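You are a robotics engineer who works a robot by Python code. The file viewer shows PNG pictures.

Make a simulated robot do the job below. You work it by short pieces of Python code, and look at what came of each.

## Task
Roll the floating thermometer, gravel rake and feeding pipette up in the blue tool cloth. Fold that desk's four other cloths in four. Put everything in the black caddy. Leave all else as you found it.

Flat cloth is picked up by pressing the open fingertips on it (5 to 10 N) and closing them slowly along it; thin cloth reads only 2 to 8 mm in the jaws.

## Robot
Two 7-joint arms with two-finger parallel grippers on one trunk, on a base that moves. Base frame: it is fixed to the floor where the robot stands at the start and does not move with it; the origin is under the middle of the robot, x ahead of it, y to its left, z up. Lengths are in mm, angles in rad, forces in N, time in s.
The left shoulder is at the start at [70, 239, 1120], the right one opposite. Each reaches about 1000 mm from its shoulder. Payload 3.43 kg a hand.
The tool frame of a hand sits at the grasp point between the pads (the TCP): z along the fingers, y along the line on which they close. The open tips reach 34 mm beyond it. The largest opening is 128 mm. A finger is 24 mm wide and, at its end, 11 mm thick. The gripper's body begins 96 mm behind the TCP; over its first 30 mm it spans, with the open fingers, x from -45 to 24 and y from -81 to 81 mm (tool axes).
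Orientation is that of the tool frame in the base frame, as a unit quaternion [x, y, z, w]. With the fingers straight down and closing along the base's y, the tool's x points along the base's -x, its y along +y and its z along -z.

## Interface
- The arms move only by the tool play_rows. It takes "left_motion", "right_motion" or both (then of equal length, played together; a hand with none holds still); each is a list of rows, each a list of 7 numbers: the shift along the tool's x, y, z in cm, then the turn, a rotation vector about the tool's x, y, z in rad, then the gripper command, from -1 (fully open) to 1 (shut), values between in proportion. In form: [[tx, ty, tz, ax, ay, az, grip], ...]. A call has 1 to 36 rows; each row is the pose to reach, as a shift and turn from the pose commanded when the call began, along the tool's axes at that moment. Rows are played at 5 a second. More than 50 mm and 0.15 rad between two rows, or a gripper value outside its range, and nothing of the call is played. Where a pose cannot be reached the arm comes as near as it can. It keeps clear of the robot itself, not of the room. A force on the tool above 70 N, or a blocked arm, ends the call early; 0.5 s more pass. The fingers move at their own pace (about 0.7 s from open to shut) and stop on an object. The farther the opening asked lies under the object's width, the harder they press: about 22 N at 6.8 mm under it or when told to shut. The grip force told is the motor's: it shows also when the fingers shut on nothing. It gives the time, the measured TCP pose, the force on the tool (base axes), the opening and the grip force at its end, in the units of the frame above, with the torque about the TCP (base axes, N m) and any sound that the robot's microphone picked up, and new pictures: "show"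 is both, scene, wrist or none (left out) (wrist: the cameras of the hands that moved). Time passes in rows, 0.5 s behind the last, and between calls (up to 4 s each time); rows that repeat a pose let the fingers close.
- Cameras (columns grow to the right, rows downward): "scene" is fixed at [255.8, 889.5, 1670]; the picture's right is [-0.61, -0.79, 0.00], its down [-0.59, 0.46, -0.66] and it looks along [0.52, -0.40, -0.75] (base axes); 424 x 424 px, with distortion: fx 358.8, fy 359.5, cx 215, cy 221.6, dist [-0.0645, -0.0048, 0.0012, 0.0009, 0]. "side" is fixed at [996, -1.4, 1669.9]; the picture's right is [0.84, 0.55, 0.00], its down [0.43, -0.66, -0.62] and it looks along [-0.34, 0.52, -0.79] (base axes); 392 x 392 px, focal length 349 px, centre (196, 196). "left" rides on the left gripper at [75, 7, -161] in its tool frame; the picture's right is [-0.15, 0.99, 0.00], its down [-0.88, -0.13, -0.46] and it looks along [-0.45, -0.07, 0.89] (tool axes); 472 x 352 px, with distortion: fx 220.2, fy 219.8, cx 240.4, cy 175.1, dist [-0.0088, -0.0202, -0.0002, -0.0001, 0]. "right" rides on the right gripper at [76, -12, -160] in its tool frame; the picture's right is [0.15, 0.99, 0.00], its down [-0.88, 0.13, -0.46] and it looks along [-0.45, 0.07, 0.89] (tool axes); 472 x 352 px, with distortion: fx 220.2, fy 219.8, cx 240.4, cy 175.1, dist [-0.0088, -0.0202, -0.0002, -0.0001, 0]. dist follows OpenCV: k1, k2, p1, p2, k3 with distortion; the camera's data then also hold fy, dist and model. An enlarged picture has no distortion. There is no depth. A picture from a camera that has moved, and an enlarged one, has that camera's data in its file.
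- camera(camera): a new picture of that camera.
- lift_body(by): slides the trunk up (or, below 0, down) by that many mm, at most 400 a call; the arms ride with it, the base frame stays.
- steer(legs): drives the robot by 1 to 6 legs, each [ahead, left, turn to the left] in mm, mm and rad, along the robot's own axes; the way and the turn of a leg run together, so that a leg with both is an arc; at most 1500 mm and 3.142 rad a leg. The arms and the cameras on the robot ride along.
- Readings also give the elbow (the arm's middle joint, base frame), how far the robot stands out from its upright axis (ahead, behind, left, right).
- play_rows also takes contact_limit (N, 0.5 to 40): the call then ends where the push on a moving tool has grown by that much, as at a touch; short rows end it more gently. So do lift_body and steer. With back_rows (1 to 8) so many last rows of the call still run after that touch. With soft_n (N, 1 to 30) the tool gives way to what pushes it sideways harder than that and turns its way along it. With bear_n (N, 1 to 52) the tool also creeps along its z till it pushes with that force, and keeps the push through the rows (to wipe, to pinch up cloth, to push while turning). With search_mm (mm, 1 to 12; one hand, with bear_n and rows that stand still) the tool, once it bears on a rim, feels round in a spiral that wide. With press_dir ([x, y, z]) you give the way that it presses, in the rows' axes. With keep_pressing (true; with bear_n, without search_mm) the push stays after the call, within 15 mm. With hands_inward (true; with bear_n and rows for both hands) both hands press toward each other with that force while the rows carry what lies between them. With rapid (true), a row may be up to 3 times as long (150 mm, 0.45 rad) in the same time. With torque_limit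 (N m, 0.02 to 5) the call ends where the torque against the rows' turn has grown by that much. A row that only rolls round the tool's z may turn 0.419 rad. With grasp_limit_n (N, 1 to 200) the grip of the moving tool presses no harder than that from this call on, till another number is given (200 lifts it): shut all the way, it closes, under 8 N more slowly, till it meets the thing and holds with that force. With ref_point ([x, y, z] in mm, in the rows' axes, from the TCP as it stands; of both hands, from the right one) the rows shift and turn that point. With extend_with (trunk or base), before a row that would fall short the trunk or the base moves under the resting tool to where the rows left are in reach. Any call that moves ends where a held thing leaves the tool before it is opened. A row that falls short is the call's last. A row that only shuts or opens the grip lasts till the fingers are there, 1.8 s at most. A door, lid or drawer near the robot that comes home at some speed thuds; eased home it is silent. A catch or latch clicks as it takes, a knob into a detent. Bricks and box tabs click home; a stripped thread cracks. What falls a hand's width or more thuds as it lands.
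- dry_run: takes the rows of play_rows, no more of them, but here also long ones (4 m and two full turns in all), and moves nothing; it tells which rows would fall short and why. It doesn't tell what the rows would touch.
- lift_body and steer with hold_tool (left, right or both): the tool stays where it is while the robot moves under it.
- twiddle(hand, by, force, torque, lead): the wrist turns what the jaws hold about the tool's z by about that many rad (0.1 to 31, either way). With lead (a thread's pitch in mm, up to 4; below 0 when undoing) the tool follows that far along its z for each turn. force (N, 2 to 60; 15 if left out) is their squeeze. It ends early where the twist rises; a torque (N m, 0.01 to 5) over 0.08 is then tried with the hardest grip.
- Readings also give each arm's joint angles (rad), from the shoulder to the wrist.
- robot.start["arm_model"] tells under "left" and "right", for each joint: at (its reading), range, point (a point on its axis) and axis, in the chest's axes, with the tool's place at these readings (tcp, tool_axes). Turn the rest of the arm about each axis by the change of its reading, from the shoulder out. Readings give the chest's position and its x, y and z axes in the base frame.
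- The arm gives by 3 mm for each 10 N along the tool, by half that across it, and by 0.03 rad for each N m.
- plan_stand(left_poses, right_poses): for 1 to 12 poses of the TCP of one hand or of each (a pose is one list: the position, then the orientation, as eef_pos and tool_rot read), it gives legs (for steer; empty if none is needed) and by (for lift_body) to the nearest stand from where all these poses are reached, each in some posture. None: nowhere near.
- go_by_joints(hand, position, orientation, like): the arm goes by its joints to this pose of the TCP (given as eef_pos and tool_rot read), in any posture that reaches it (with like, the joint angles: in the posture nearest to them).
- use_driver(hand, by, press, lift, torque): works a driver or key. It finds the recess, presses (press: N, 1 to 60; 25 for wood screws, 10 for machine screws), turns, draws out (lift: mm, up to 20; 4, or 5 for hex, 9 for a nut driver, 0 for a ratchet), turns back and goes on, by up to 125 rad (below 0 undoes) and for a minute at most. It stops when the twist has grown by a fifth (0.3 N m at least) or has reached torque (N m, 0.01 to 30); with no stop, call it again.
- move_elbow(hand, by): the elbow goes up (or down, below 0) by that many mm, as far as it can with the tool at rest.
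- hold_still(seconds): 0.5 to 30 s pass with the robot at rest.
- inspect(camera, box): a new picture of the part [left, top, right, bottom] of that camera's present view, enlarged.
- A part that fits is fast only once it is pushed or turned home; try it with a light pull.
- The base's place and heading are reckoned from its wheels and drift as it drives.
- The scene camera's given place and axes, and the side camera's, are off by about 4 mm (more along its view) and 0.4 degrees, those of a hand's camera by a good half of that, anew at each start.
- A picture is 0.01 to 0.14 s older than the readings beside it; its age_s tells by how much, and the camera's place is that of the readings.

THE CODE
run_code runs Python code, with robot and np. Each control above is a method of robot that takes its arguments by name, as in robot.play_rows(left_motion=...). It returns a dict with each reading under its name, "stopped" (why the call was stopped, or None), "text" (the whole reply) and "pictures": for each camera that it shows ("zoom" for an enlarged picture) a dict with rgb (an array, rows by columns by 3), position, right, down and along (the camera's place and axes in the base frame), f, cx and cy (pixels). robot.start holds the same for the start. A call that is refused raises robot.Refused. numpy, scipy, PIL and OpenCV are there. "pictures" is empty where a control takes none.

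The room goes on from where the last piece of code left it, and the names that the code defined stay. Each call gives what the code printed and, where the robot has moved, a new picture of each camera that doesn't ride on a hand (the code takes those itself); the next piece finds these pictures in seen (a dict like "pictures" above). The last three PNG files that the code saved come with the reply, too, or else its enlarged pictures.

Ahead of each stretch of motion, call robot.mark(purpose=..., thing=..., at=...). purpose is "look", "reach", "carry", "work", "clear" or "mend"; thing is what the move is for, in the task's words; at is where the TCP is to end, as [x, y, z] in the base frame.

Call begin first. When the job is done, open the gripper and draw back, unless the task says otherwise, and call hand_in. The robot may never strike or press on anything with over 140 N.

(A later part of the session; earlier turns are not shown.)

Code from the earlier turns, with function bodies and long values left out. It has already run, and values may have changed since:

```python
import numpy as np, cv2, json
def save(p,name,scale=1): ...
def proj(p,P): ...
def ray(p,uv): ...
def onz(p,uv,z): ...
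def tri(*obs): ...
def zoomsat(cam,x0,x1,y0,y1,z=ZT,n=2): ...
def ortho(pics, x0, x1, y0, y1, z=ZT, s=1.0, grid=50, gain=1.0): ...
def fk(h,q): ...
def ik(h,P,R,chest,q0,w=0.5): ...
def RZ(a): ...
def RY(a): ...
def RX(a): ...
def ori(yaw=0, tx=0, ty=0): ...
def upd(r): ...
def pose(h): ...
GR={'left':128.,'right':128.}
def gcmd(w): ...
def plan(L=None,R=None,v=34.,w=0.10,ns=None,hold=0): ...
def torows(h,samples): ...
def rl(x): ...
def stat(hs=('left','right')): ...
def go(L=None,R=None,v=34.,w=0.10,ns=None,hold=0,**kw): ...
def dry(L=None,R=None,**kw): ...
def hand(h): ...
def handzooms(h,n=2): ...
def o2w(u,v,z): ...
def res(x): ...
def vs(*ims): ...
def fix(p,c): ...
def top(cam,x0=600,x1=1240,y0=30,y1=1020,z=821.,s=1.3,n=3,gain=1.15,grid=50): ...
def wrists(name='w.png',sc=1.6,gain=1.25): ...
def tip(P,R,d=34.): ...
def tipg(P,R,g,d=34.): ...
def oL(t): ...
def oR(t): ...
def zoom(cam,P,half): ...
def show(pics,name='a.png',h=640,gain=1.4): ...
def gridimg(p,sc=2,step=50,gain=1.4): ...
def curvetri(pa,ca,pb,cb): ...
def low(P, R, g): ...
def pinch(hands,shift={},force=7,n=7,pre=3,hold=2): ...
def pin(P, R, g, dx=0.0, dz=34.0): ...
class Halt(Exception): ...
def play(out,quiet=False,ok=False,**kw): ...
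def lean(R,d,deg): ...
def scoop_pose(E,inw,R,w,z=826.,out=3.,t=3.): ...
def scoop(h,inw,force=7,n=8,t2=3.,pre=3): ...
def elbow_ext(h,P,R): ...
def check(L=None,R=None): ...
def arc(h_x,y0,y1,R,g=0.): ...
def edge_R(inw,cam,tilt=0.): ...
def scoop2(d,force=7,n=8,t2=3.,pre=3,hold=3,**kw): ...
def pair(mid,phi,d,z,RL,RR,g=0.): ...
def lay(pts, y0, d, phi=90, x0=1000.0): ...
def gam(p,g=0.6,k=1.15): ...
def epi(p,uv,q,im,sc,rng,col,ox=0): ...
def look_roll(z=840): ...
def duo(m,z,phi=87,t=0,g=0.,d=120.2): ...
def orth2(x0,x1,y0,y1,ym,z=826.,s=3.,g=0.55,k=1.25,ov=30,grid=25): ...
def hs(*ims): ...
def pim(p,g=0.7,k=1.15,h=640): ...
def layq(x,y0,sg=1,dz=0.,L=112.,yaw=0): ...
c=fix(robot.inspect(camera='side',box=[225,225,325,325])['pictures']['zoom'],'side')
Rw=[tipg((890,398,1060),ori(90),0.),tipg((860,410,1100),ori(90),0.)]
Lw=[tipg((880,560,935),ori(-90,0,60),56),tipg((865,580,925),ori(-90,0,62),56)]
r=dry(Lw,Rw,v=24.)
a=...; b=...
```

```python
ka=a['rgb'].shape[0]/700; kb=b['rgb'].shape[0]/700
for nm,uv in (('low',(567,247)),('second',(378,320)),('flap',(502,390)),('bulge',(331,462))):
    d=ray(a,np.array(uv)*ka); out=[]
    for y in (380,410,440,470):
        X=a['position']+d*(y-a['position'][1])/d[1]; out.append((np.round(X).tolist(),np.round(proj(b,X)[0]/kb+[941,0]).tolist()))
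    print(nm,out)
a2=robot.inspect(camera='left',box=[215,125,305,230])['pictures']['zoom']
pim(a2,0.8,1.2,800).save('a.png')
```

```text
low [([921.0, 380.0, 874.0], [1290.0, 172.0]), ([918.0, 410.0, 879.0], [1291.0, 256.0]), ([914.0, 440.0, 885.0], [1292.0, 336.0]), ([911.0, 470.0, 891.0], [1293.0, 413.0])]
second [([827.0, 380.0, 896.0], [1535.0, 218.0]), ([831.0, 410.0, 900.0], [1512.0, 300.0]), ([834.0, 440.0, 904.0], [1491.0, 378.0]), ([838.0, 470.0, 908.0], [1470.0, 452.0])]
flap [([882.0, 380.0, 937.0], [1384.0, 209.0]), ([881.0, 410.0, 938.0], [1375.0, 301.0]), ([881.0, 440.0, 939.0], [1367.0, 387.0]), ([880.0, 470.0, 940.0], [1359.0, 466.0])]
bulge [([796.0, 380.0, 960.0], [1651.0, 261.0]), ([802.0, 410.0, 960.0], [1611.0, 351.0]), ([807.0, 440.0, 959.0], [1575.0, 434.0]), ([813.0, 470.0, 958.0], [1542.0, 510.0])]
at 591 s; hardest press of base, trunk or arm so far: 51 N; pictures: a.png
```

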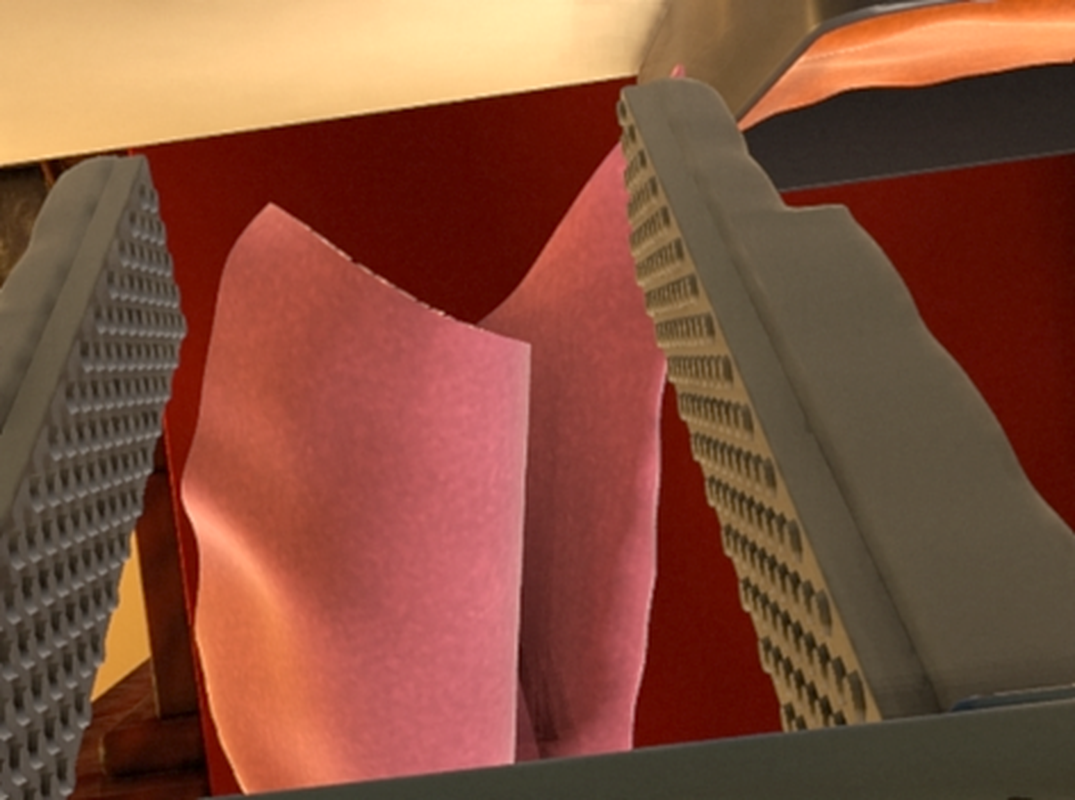

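```python
Rw=[tipg((850,452,1056),ori(90),0.),tipg((846,412,1000),ori(90),0.),tipg((842,348,935),ori(90),0.),tipg((840,292,875),ori(90),0.),tipg((840,266,846),ori(90),0.)]
Lw=[tipg((862,610,925),ori(-90,0,52),50),tipg((858,612,925),ori(-90,0,36),46),tipg((855,590,920),ori(-90,0,20),42),tipg((850,555,915),ori(-90,0,6),38),tipg((850,540,912),ori(-90,0,0),36)]
check(Lw,Rw); r=dry(Lw,Rw,v=24.)
if 'every row' in r['text'] and min(elbow_ext('right',w_[0],w_[1])[1][1] for w_ in Rw)>-88:
    robot.mark(purpose='mend',thing='pink cloth',at=[float(x) for x in Rw[-1][0]])
    go(Lw,Rw,v=24.)
    wrists()
    top('side',700,980,200,560,z=824.,s=2.5,n=2,gain=1.1,grid=25).save('t.png')
```

```text
left [862. 637. 946.] 511 [ 689. 1062. 1257.]
left [858. 632. 953.] 466 [ 713. 1052. 1263.]
left [855. 602. 952.] 444 [ 762. 1000. 1243.]
left [850. 559. 949.] 454 [ 809.  918. 1213.]
left [850. 540. 946.] 470 [ 824.  877. 1201.]
right [ 850.  452. 1090.] 388 [ 930.  125. 1297.]
right [ 846.  412. 1034.] 385 [ 889.   77. 1246.]
right [842. 348. 969.] 393 [ 827.   10. 1217.]
right [840. 292. 909.] 420 [ 776.  -34. 1208.]
right [840. 266. 880.] 438 [ 756.  -49. 1207.]
dry 16 every row is in reach
left pos [849.5 539.3 946.8] z [-0. -0. -1.] F [0.1, 0.5, -1.0] gap 36.9 gF 0.0 elb [882.0, 858.0, 1296.0] q [ 1.26  0.31 -1.98  2.03  1.06 -1.28  0.21]
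right pos [839.8 264.8 879.6] z [ 0.  0. -1.] F [0.6, 0.7, -1.2] gap 9.6 gF 22.4 elb [788.0, -46.0, 1242.0] q [ 0.86  0.89 -1.72  2.13  0.78 -1.26 -0.08]
at 598 s; hardest press of base, trunk or arm so far: 51 N; pictures: scene, side, w.png, t.png
```

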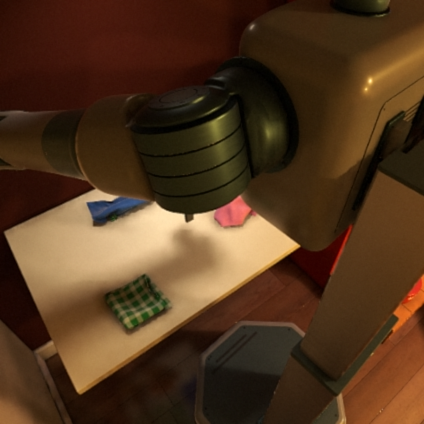

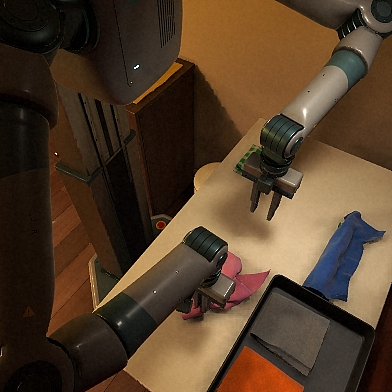

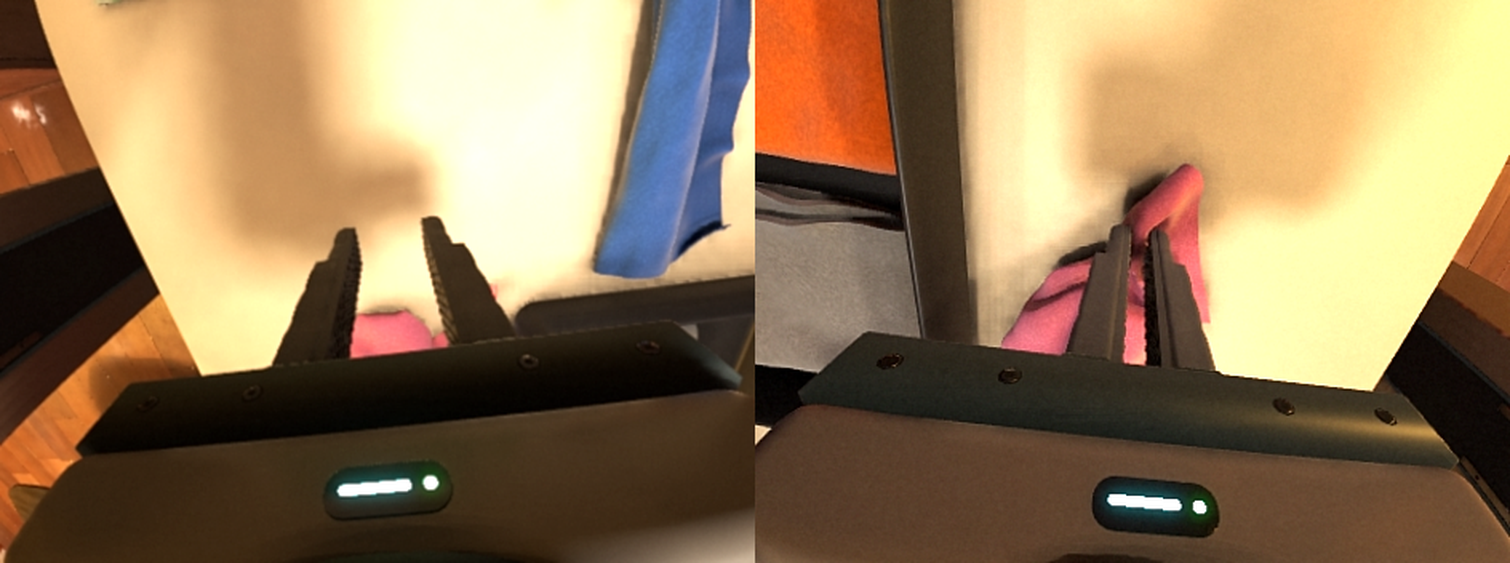

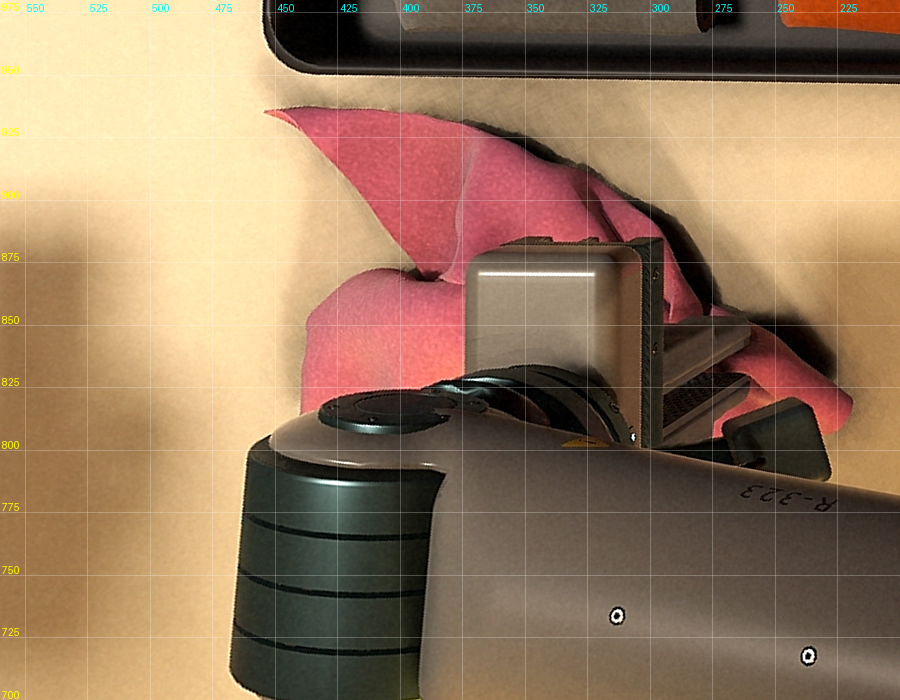

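```python
Rw=[tipg((840,266,846),ori(90),34),tipg((840,272,890),ori(90),36),tipg((835,405,935),ori(90),36)]
robot.mark(purpose='mend',thing='pink cloth',at=[float(x) for x in Rw[-1][0]])
go(R=Rw,ns=[3,2,5],ok=True)
zr=handzooms('right'); c=zoom('scene',(850,370,830),34)
hs(ortho(zr,720,960,200,490,826.,3.,gain=1.1,grid=25),pim(c,0.8,1.1,720)).save('t.png')
```

```text
right pos [835.5 405.2 969. ] z [-0. -0. -1.] F [0.5, 0.7, -1.1] gap 35.6 gF 0.0 elb [874.0, 72.0, 1229.0] q [ 1.    0.57 -1.66  2.23  0.94 -1.57  0.2 ]
at 601 s; hardest press of base, trunk or arm so far: 51 N; pictures: scene, side, t.png
```

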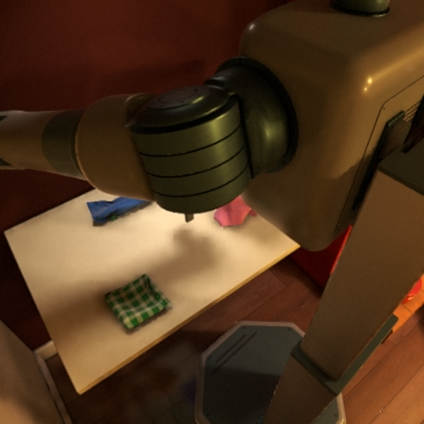

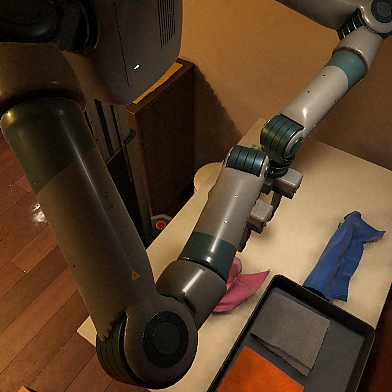

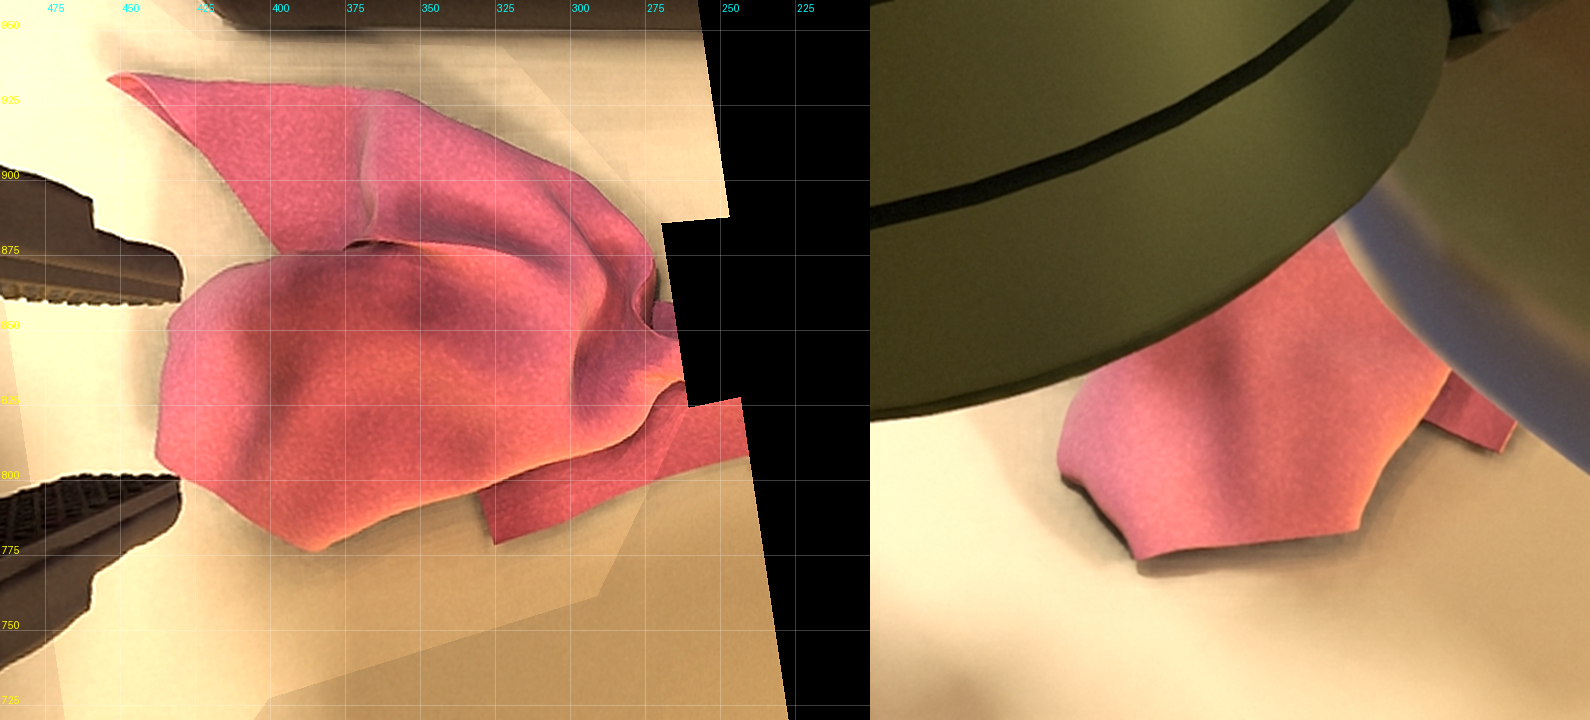

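```python
b=zoom('right',(788,312,824),26); c=zoom('scene',(785,320,824),9); d=zoom('right',(922,435,824),28)
hs(pim(b,0.9,1.1,560),pim(c,0.8,1.2,560)).save('a.png')
e_=robot.inspect(camera='right',box=[170,0,330,150])['pictures']['zoom']
hs(pim(d,0.9,1.1,560),pim(e_,0.9,1.1,560)).save('b.png')
```

```text
at 601 s; hardest press of base, trunk or arm so far: 51 N; pictures: a.png, b.png
```

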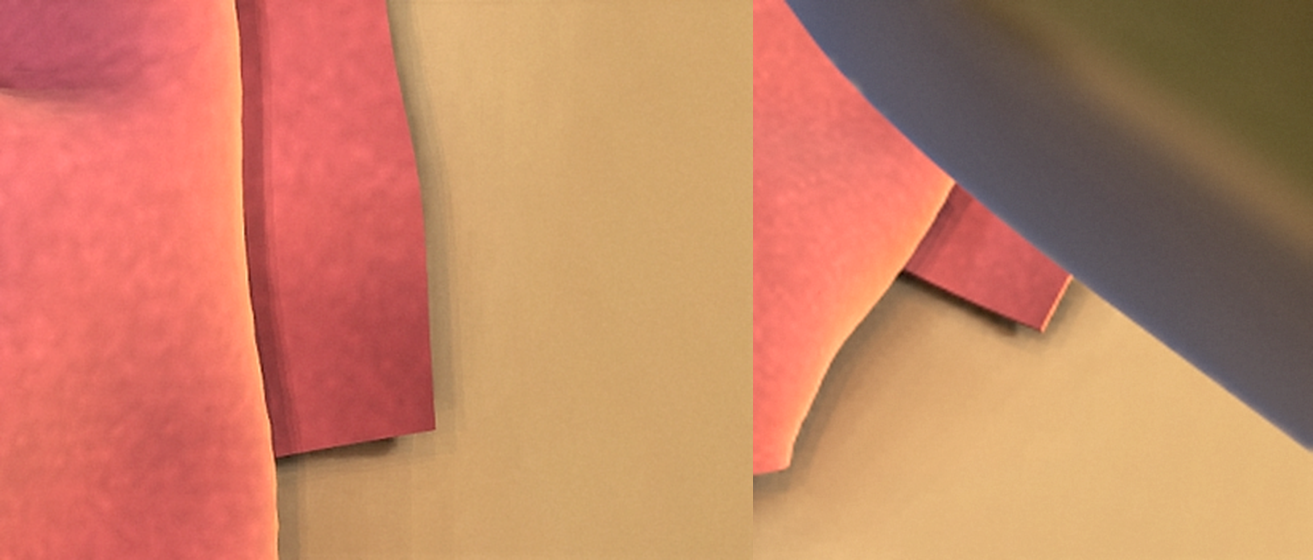

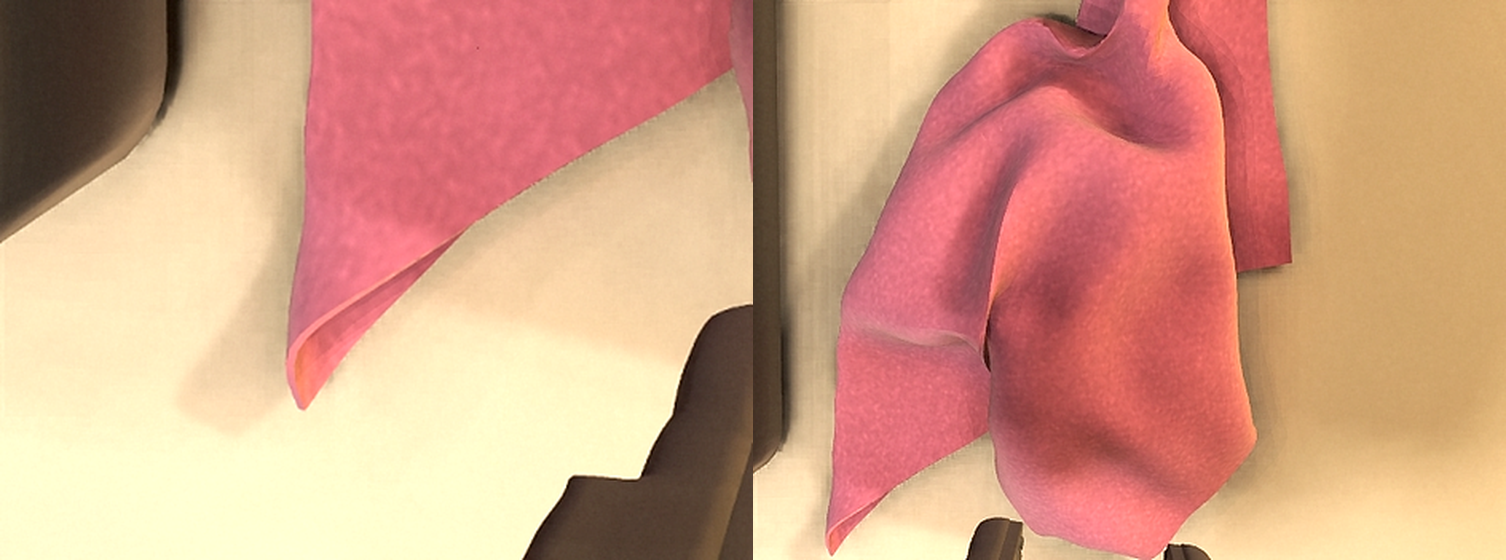

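```python
eC=np.array([0.323,-0.946]); RC=ori(19)
spc=scoop_pose((783,326.3),eC,RC,36,z=824,t=3.); gA=tipg((924,440,824),ori(-90),34)
Rw=[tipg((800,335,885),ori(45),36),(spc[0]+[0,0,22],spc[1],36),spc]
Lw=[tipg((890,490,895),ori(-90),34),(gA[0]+[-2,4,28],gA[1],34),gA]
check(Lw,Rw); r=dry(Lw,Rw,w=0.125)
if 'every row' in r['text']:
    robot.mark(purpose='mend',thing='pink cloth',at=[float(x) for x in gA[0]])
    go(Lw,Rw,w=0.125,ns=[0,0,2])
    a=robot.inspect(camera='left',box=[170,80,310,210])['pictures']['zoom']; b=robot.inspect(camera='right',box=[170,80,310,210])['pictures']['zoom']
    hs(pim(a,0.8,1.1,600),pim(b,0.8,1.1,600)).save('a.png')
```

```text
left [890. 490. 929.] 528 [ 842.  823. 1199.]
left [922. 444. 886.] 594 [ 842.  767. 1182.]
left [924. 440. 858.] 613 [ 833.  757. 1168.]
right [800. 335. 919.] 393 [ 781.   -2. 1176.]
right [787. 314. 880.] 410 [ 752.   -9. 1158.]
right [787. 314. 858.] 427 [ 744.   -6. 1150.]
dry 14 every row is in reach
left pos [923.3 439.7 857.4] z [ 0.  0. -1.] F [1.0, 0.3, -0.9] gap 35.0 gF 0.5 elb [883.0, 741.0, 1245.0] q [ 1.14  0.03 -1.98  1.48  1.13 -1.15 -0.03]
right pos [787.1 314.8 857.4] z [ 0.02 -0.04 -1.  ] F [-1.2, -0.6, -0.9] gap 35.6 gF 0.0 elb [746.0, -5.0, 1155.0] q [ 0.56  0.75 -1.5   2.16  0.6  -1.51  1.2 ]
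at 605 s; hardest press of base, trunk or arm so far: 51 N; pictures: scene, side, a.png
```

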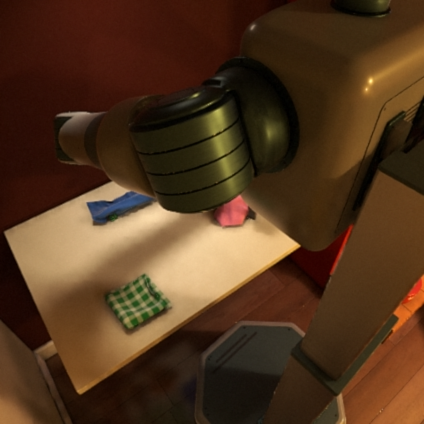

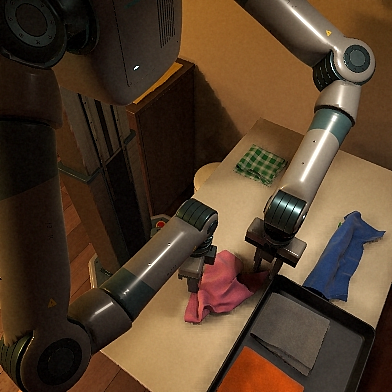

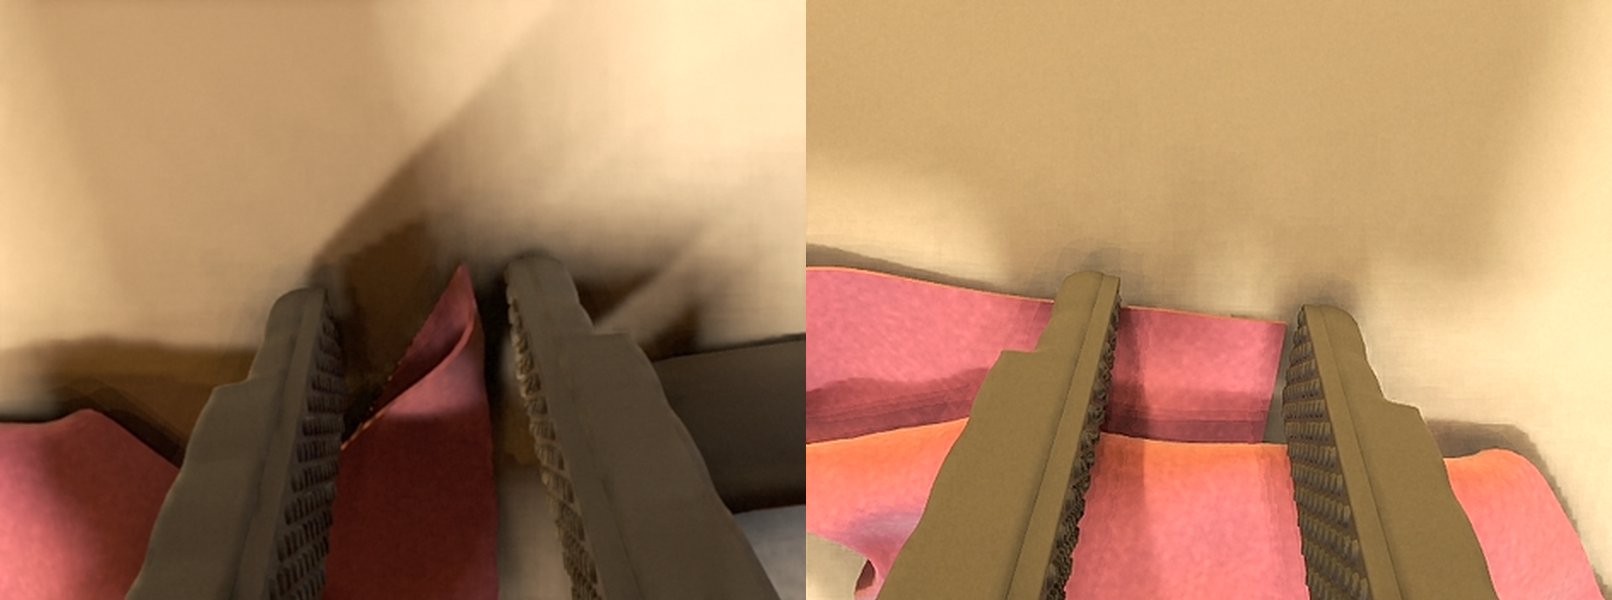

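```python
def scoop_s(h,inw,n=8,t2=3.,pre=3,hold=3):
    inw=np.array([inw[0],inw[1],0.]); inw/=np.linalg.norm(inw)
    p,R=pose(h); g=GR[h]; c=p+34*R[:,2]; s_=[(p,R,g)]*pre
    for i in range(n):
        f=(i+1)/n; Rn=lean(R,-inw,t2*f*f); s_.append((c+inw*(g/2-2)*f-34*Rn[:,2],Rn,g*(1-f)))
    return s_+[s_[-1]]*hold
def pinch_s(h,d=(0,0,0),n=8,pre=3,hold=3):
    p,R=pose(h); g=GR[h]; d=np.array(d,float)
    return [(p,R,g)]*pre+[(p+d*(i+1)/n,R,g*(1-(i+1)/n)) for i in range(n)]+[(p+d,R,0.)]*hold
play({'left':pinch_s('left',(2,0,0)),'right':scoop_s('right',eC)},bear_n=6)
a=robot.inspect(camera='left',box=[170,80,310,210])['pictures']['zoom']; b=robot.inspect(camera='right',box=[170,80,310,210])['pictures']['zoom']
hs(pim(a,0.8,1.1,600),pim(b,0.8,1.1,600)).save('a.png')
```

```text
left pos [924.8 439.5 854. ] z [ 0.  0. -1.] F [-1.5, 0.2, 7.2] gap 2.8 gF 4.5 elb [882.0, 740.0, 1243.0] q [ 1.13  0.03 -1.98  1.47  1.13 -1.15 -0.04]
right pos [791.6 302.1 855.6] z [ 0.04 -0.09 -1.  ] F [-2.0, 0.6, 5.6] gap 4.7 gF 4.5 elb [746.0, -6.0, 1156.0] q [ 0.57  0.75 -1.51  2.15  0.57 -1.55  1.19]
at 608 s; hardest press of base, trunk or arm so far: 51 N; pictures: scene, side, a.png
```

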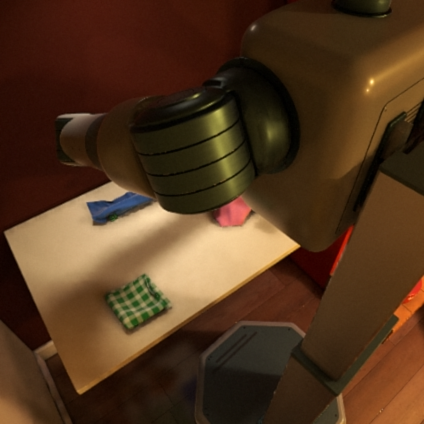

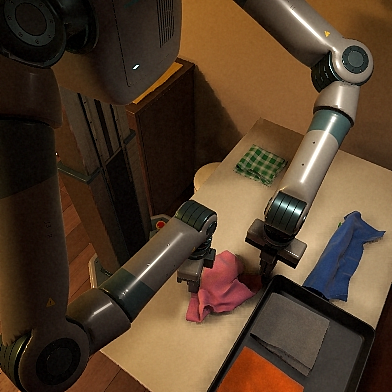

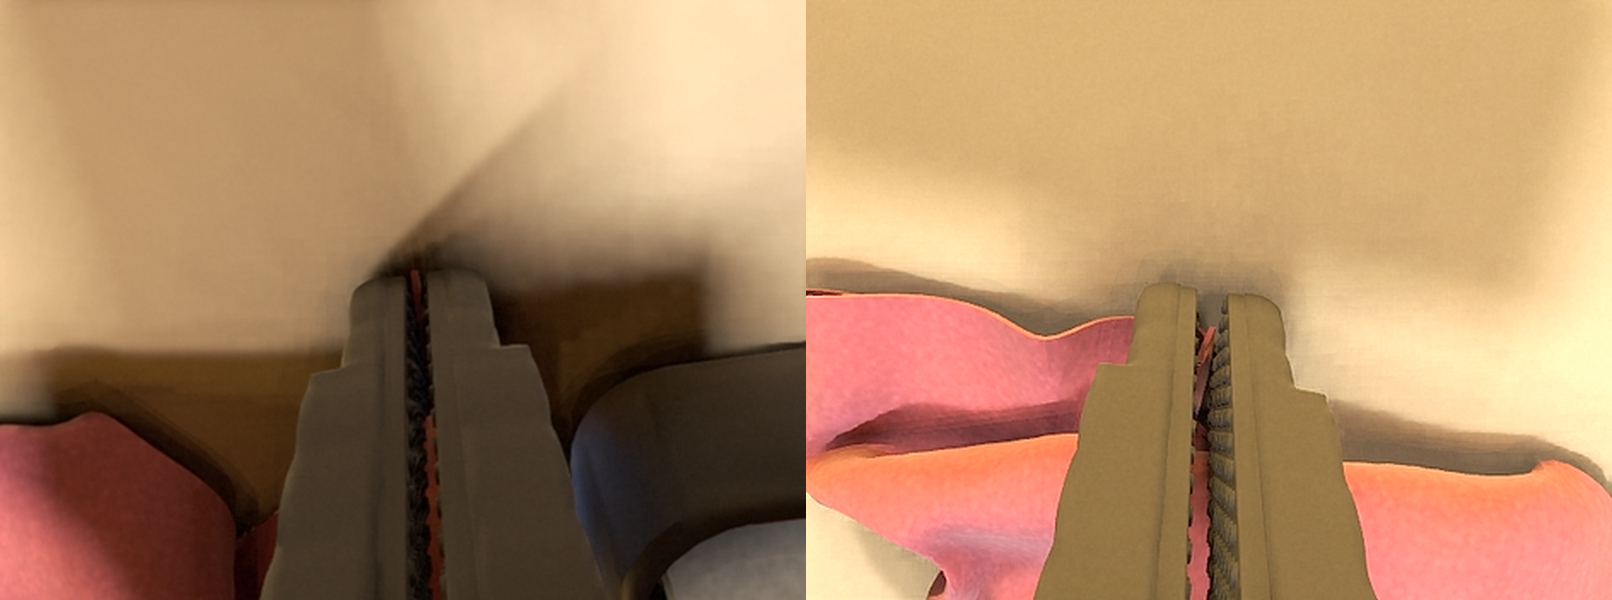

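```python
K=[pair((857,371),47,192,845,ori(-90),ori(20)),pair((848,390),58,196,930,ori(-90,0,8),ori(42)),pair((840,425),76,202,1025,ori(-90,0,18),ori(70)),pair((835,455),90,205,1088,ori(-90,0,25),ori(90))]
Lw=[k[0] for k in K]; Rw=[k[1] for k in K]
check(Lw,Rw); r=dry(Lw,Rw,v=26.)
if 'every row' in r['text'] and min(elbow_ext('right',w_[0],w_[1])[1][1] for w_ in Rw)>-88:
    robot.mark(purpose='mend',thing='pink cloth',at=[float(x) for x in Lw[-1][0]])
    go(Lw,Rw,v=26.,ns=[3,4,0,0],hold=2)
    wrists()
```

```text
left [922. 441. 879.] 601 [ 839.  763. 1179.]
left [900. 478. 964.] 512 [ 851.  844. 1226.]
left [ 864.  534. 1057.] 413 [ 836.  943. 1294.]
left [ 835.  572. 1119.] 355 [ 802. 1008. 1343.]
right [792. 301. 879.] 412 [ 746.  -29. 1174.]
right [796. 307. 964.] 354 [ 784.  -31. 1211.]
right [ 816.  327. 1059.] 320 [ 851.   -9. 1277.]
right [ 835.  352. 1122.] 324 [ 896.   20. 1342.]
dry 14 every row is in reach
left pos [ 835.2  571.3 1116.5] z [-0.   -0.42 -0.91] F [0.1, -0.3, -1.8] gap 2.8 gF 4.2 elb [816.0, 1005.0, 1374.0] q [ 1.4   0.71 -1.74  2.39  1.25 -1.04  0.06]
right pos [ 835.7  353.7 1119.8] z [-0. -0. -1.] F [0.2, 0.7, -1.0] gap 2.5 gF 22.0 elb [885.0, 25.0, 1308.0] q [ 1.17  0.7  -1.41  2.48  1.3  -1.75  0.26]
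at 613 s; hardest press of base, trunk or arm so far: 51 N; pictures: scene, side, w.png
```

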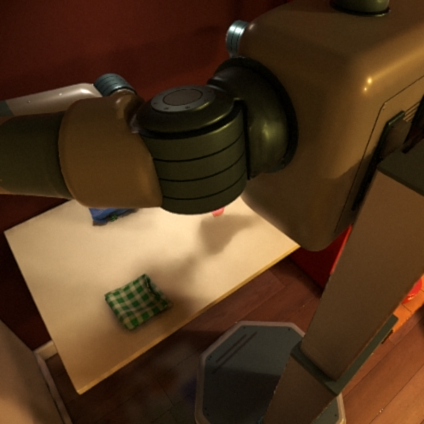

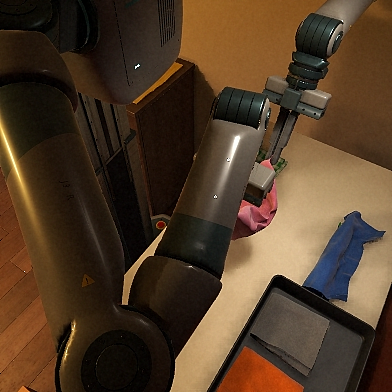

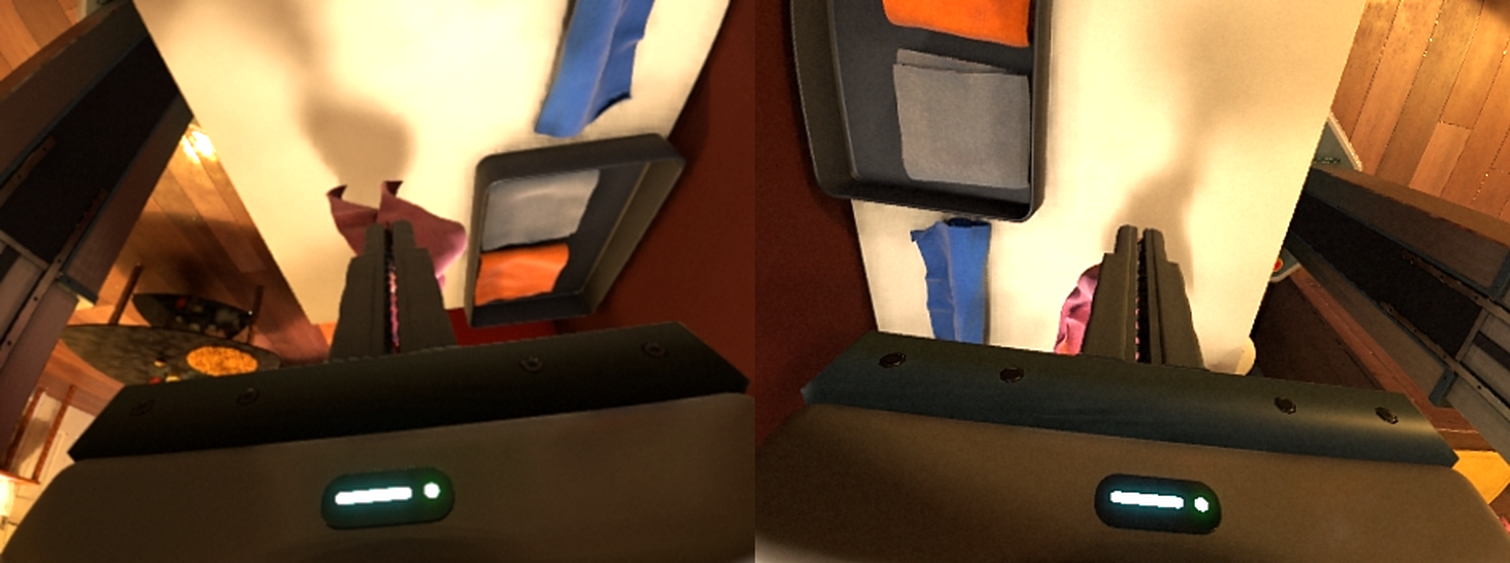

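```python
a=robot.inspect(camera='left',box=[185,95,315,225])['pictures']['zoom']; b=robot.inspect(camera='right',box=[175,125,295,235])['pictures']['zoom']
c=fix(robot.inspect(camera='side',box=[220,140,320,250])['pictures']['zoom'],'side'); d=fix(robot.inspect(camera='scene',box=[195,195,245,230])['pictures']['zoom'],'scene')
hs(pim(a,0.6,1.3,640),pim(b,0.6,1.3,640)).save('a.png'); hs(pim(c,0.7,1.2,800),pim(d,0.8,1.1,500)).save('b.png')
```

```text
at 613 s; hardest press of base, trunk or arm so far: 51 N; pictures: a.png, b.png
```

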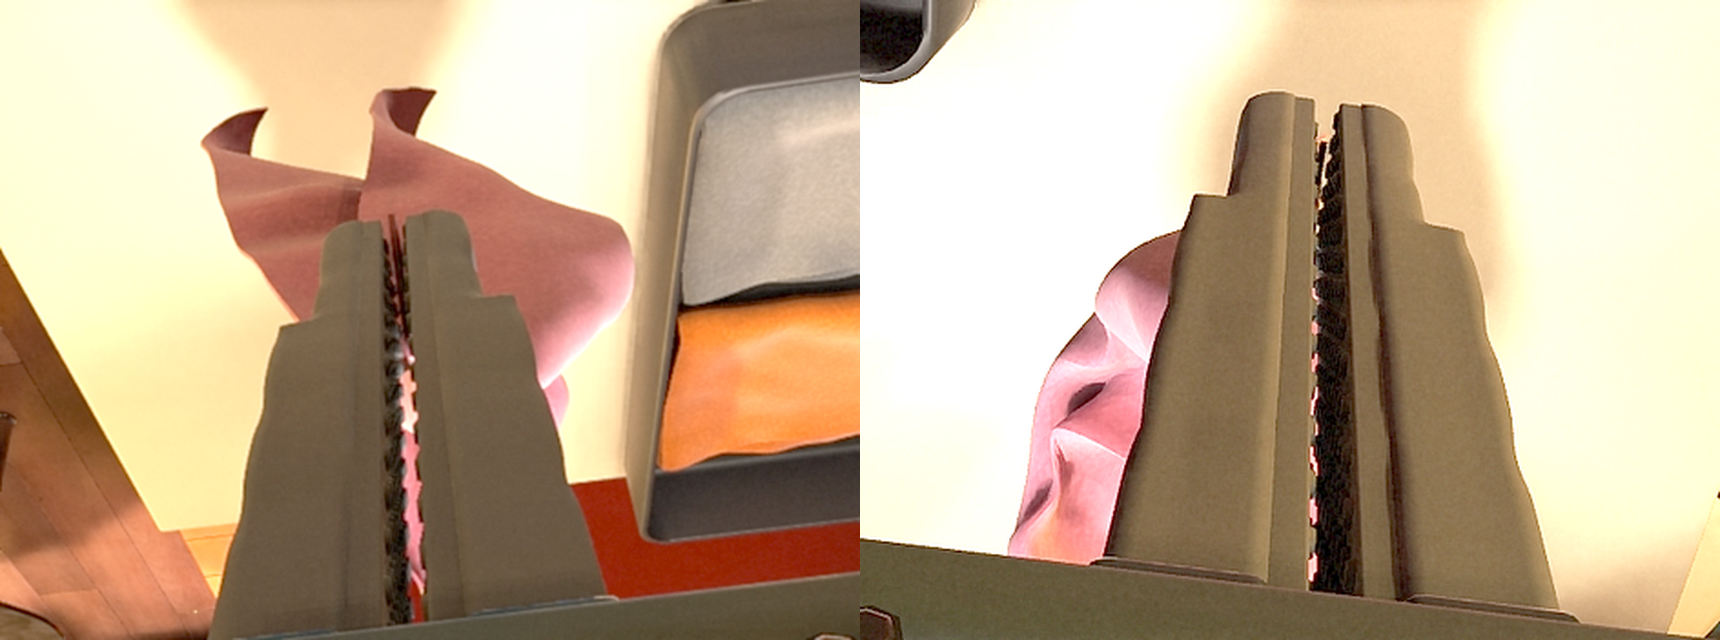

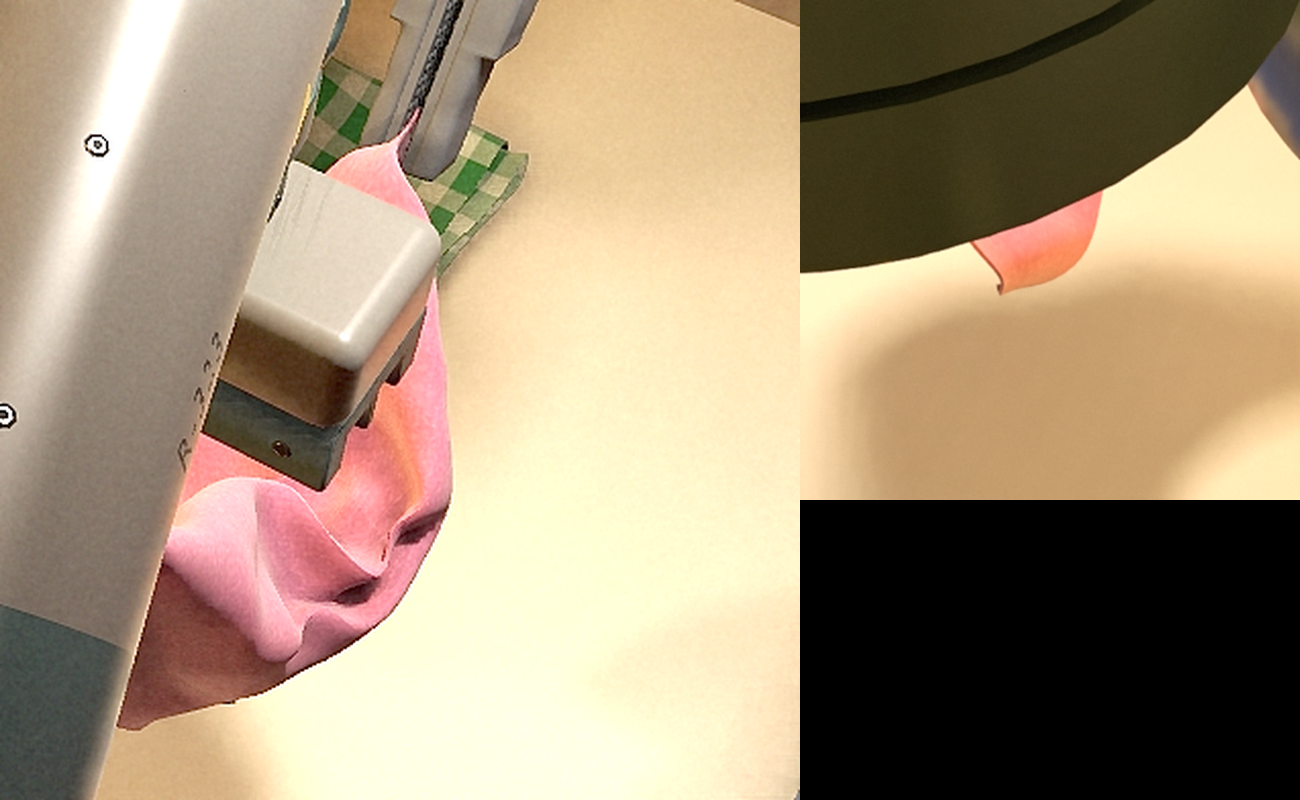

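```python
import inspect as _I
stat()
```

```text
left pos [ 835.2  571.3 1116.5] z [-0.   -0.42 -0.91] F [0.1, -0.3, -1.8] gap 2.8 gF 4.2 elb [816.0, 1005.0, 1374.0] q [ 1.4   0.71 -1.74  2.39  1.25 -1.04  0.06]
right pos [ 835.7  353.7 1119.8] z [-0. -0. -1.] F [0.2, 0.7, -1.0] gap 2.5 gF 22.0 elb [885.0, 25.0, 1308.0] q [ 1.17  0.7  -1.41  2.48  1.3  -1.75  0.26]
at 613 s; hardest press of base, trunk or arm so far: 51 N; pictures: none, as the robot has not moved
```

```python
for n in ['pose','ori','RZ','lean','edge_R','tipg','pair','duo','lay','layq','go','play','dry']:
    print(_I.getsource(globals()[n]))
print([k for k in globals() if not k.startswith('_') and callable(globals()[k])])
sc=fix(robot.camera(camera='scene')['pictures']['scene'],'scene'); sd=fix(robot.camera(camera='side')['pictures']['side'],'side')
show([sc,sd],'a.png',h=800,gain=1.2)
show([gam(zoom('scene',(835,465,980),85),0.7,1.15),gam(zoom('side',(835,465,980),100),0.7,1.15)],'b.png',h=760,gain=1.)
wrists('w.png')
```

```text
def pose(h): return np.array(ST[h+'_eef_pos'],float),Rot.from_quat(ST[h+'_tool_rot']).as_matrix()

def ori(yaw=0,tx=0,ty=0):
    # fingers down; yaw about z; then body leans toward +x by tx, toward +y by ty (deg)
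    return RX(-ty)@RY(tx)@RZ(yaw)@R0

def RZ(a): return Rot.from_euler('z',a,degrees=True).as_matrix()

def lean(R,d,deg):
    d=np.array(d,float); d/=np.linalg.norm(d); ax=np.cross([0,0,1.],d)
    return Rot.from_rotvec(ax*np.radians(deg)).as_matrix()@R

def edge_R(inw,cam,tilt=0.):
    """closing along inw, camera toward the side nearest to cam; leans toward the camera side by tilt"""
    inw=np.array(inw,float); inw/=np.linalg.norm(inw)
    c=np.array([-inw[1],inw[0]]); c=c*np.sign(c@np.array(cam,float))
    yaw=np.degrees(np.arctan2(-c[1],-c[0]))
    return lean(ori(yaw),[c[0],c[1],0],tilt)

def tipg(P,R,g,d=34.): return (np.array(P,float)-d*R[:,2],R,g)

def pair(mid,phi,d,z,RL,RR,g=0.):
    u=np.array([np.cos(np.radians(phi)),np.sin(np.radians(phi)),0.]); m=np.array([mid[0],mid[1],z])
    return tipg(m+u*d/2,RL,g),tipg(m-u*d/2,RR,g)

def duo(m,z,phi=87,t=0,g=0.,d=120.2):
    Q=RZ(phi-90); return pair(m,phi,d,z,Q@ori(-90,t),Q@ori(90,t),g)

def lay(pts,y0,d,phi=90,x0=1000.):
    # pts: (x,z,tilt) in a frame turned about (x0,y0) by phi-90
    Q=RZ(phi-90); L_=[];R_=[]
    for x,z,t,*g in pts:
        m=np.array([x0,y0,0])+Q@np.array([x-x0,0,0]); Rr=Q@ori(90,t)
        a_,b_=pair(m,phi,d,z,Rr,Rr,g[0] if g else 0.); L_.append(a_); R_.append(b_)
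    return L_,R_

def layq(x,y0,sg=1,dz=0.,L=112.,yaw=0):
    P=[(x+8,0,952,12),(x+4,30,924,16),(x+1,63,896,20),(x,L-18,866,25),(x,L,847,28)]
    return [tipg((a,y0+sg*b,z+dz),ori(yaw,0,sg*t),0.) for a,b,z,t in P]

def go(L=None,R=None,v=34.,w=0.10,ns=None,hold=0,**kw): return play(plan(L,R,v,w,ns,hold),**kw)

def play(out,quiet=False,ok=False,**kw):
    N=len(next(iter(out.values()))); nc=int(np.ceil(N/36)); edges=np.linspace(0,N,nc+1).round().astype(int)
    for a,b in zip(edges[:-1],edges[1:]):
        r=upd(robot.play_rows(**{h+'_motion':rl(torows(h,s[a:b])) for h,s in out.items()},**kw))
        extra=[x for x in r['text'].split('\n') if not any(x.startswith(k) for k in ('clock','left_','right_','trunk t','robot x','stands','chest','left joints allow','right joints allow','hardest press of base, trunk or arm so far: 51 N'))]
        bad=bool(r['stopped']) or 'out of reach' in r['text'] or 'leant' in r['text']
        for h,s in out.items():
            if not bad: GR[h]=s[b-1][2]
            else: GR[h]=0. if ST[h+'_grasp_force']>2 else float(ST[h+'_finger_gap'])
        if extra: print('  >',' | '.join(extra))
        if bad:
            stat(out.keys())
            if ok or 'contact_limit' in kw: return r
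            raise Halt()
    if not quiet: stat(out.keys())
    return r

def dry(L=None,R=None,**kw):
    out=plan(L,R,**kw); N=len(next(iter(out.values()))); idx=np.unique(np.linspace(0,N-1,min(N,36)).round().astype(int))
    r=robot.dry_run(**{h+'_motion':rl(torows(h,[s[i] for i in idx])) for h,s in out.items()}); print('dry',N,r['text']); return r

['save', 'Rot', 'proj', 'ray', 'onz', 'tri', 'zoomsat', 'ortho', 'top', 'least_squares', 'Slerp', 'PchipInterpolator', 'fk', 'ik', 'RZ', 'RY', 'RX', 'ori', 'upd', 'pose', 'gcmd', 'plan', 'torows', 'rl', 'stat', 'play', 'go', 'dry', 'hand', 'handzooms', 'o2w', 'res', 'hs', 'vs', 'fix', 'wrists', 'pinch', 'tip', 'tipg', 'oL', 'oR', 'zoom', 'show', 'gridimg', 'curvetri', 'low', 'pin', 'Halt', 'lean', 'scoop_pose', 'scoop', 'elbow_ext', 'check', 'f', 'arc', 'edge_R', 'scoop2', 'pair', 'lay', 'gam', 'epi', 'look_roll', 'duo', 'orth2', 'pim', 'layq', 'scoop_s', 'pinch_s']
at 613 s; hardest press of base, trunk or arm so far: 51 N; pictures: a.png, b.png, w.png
```

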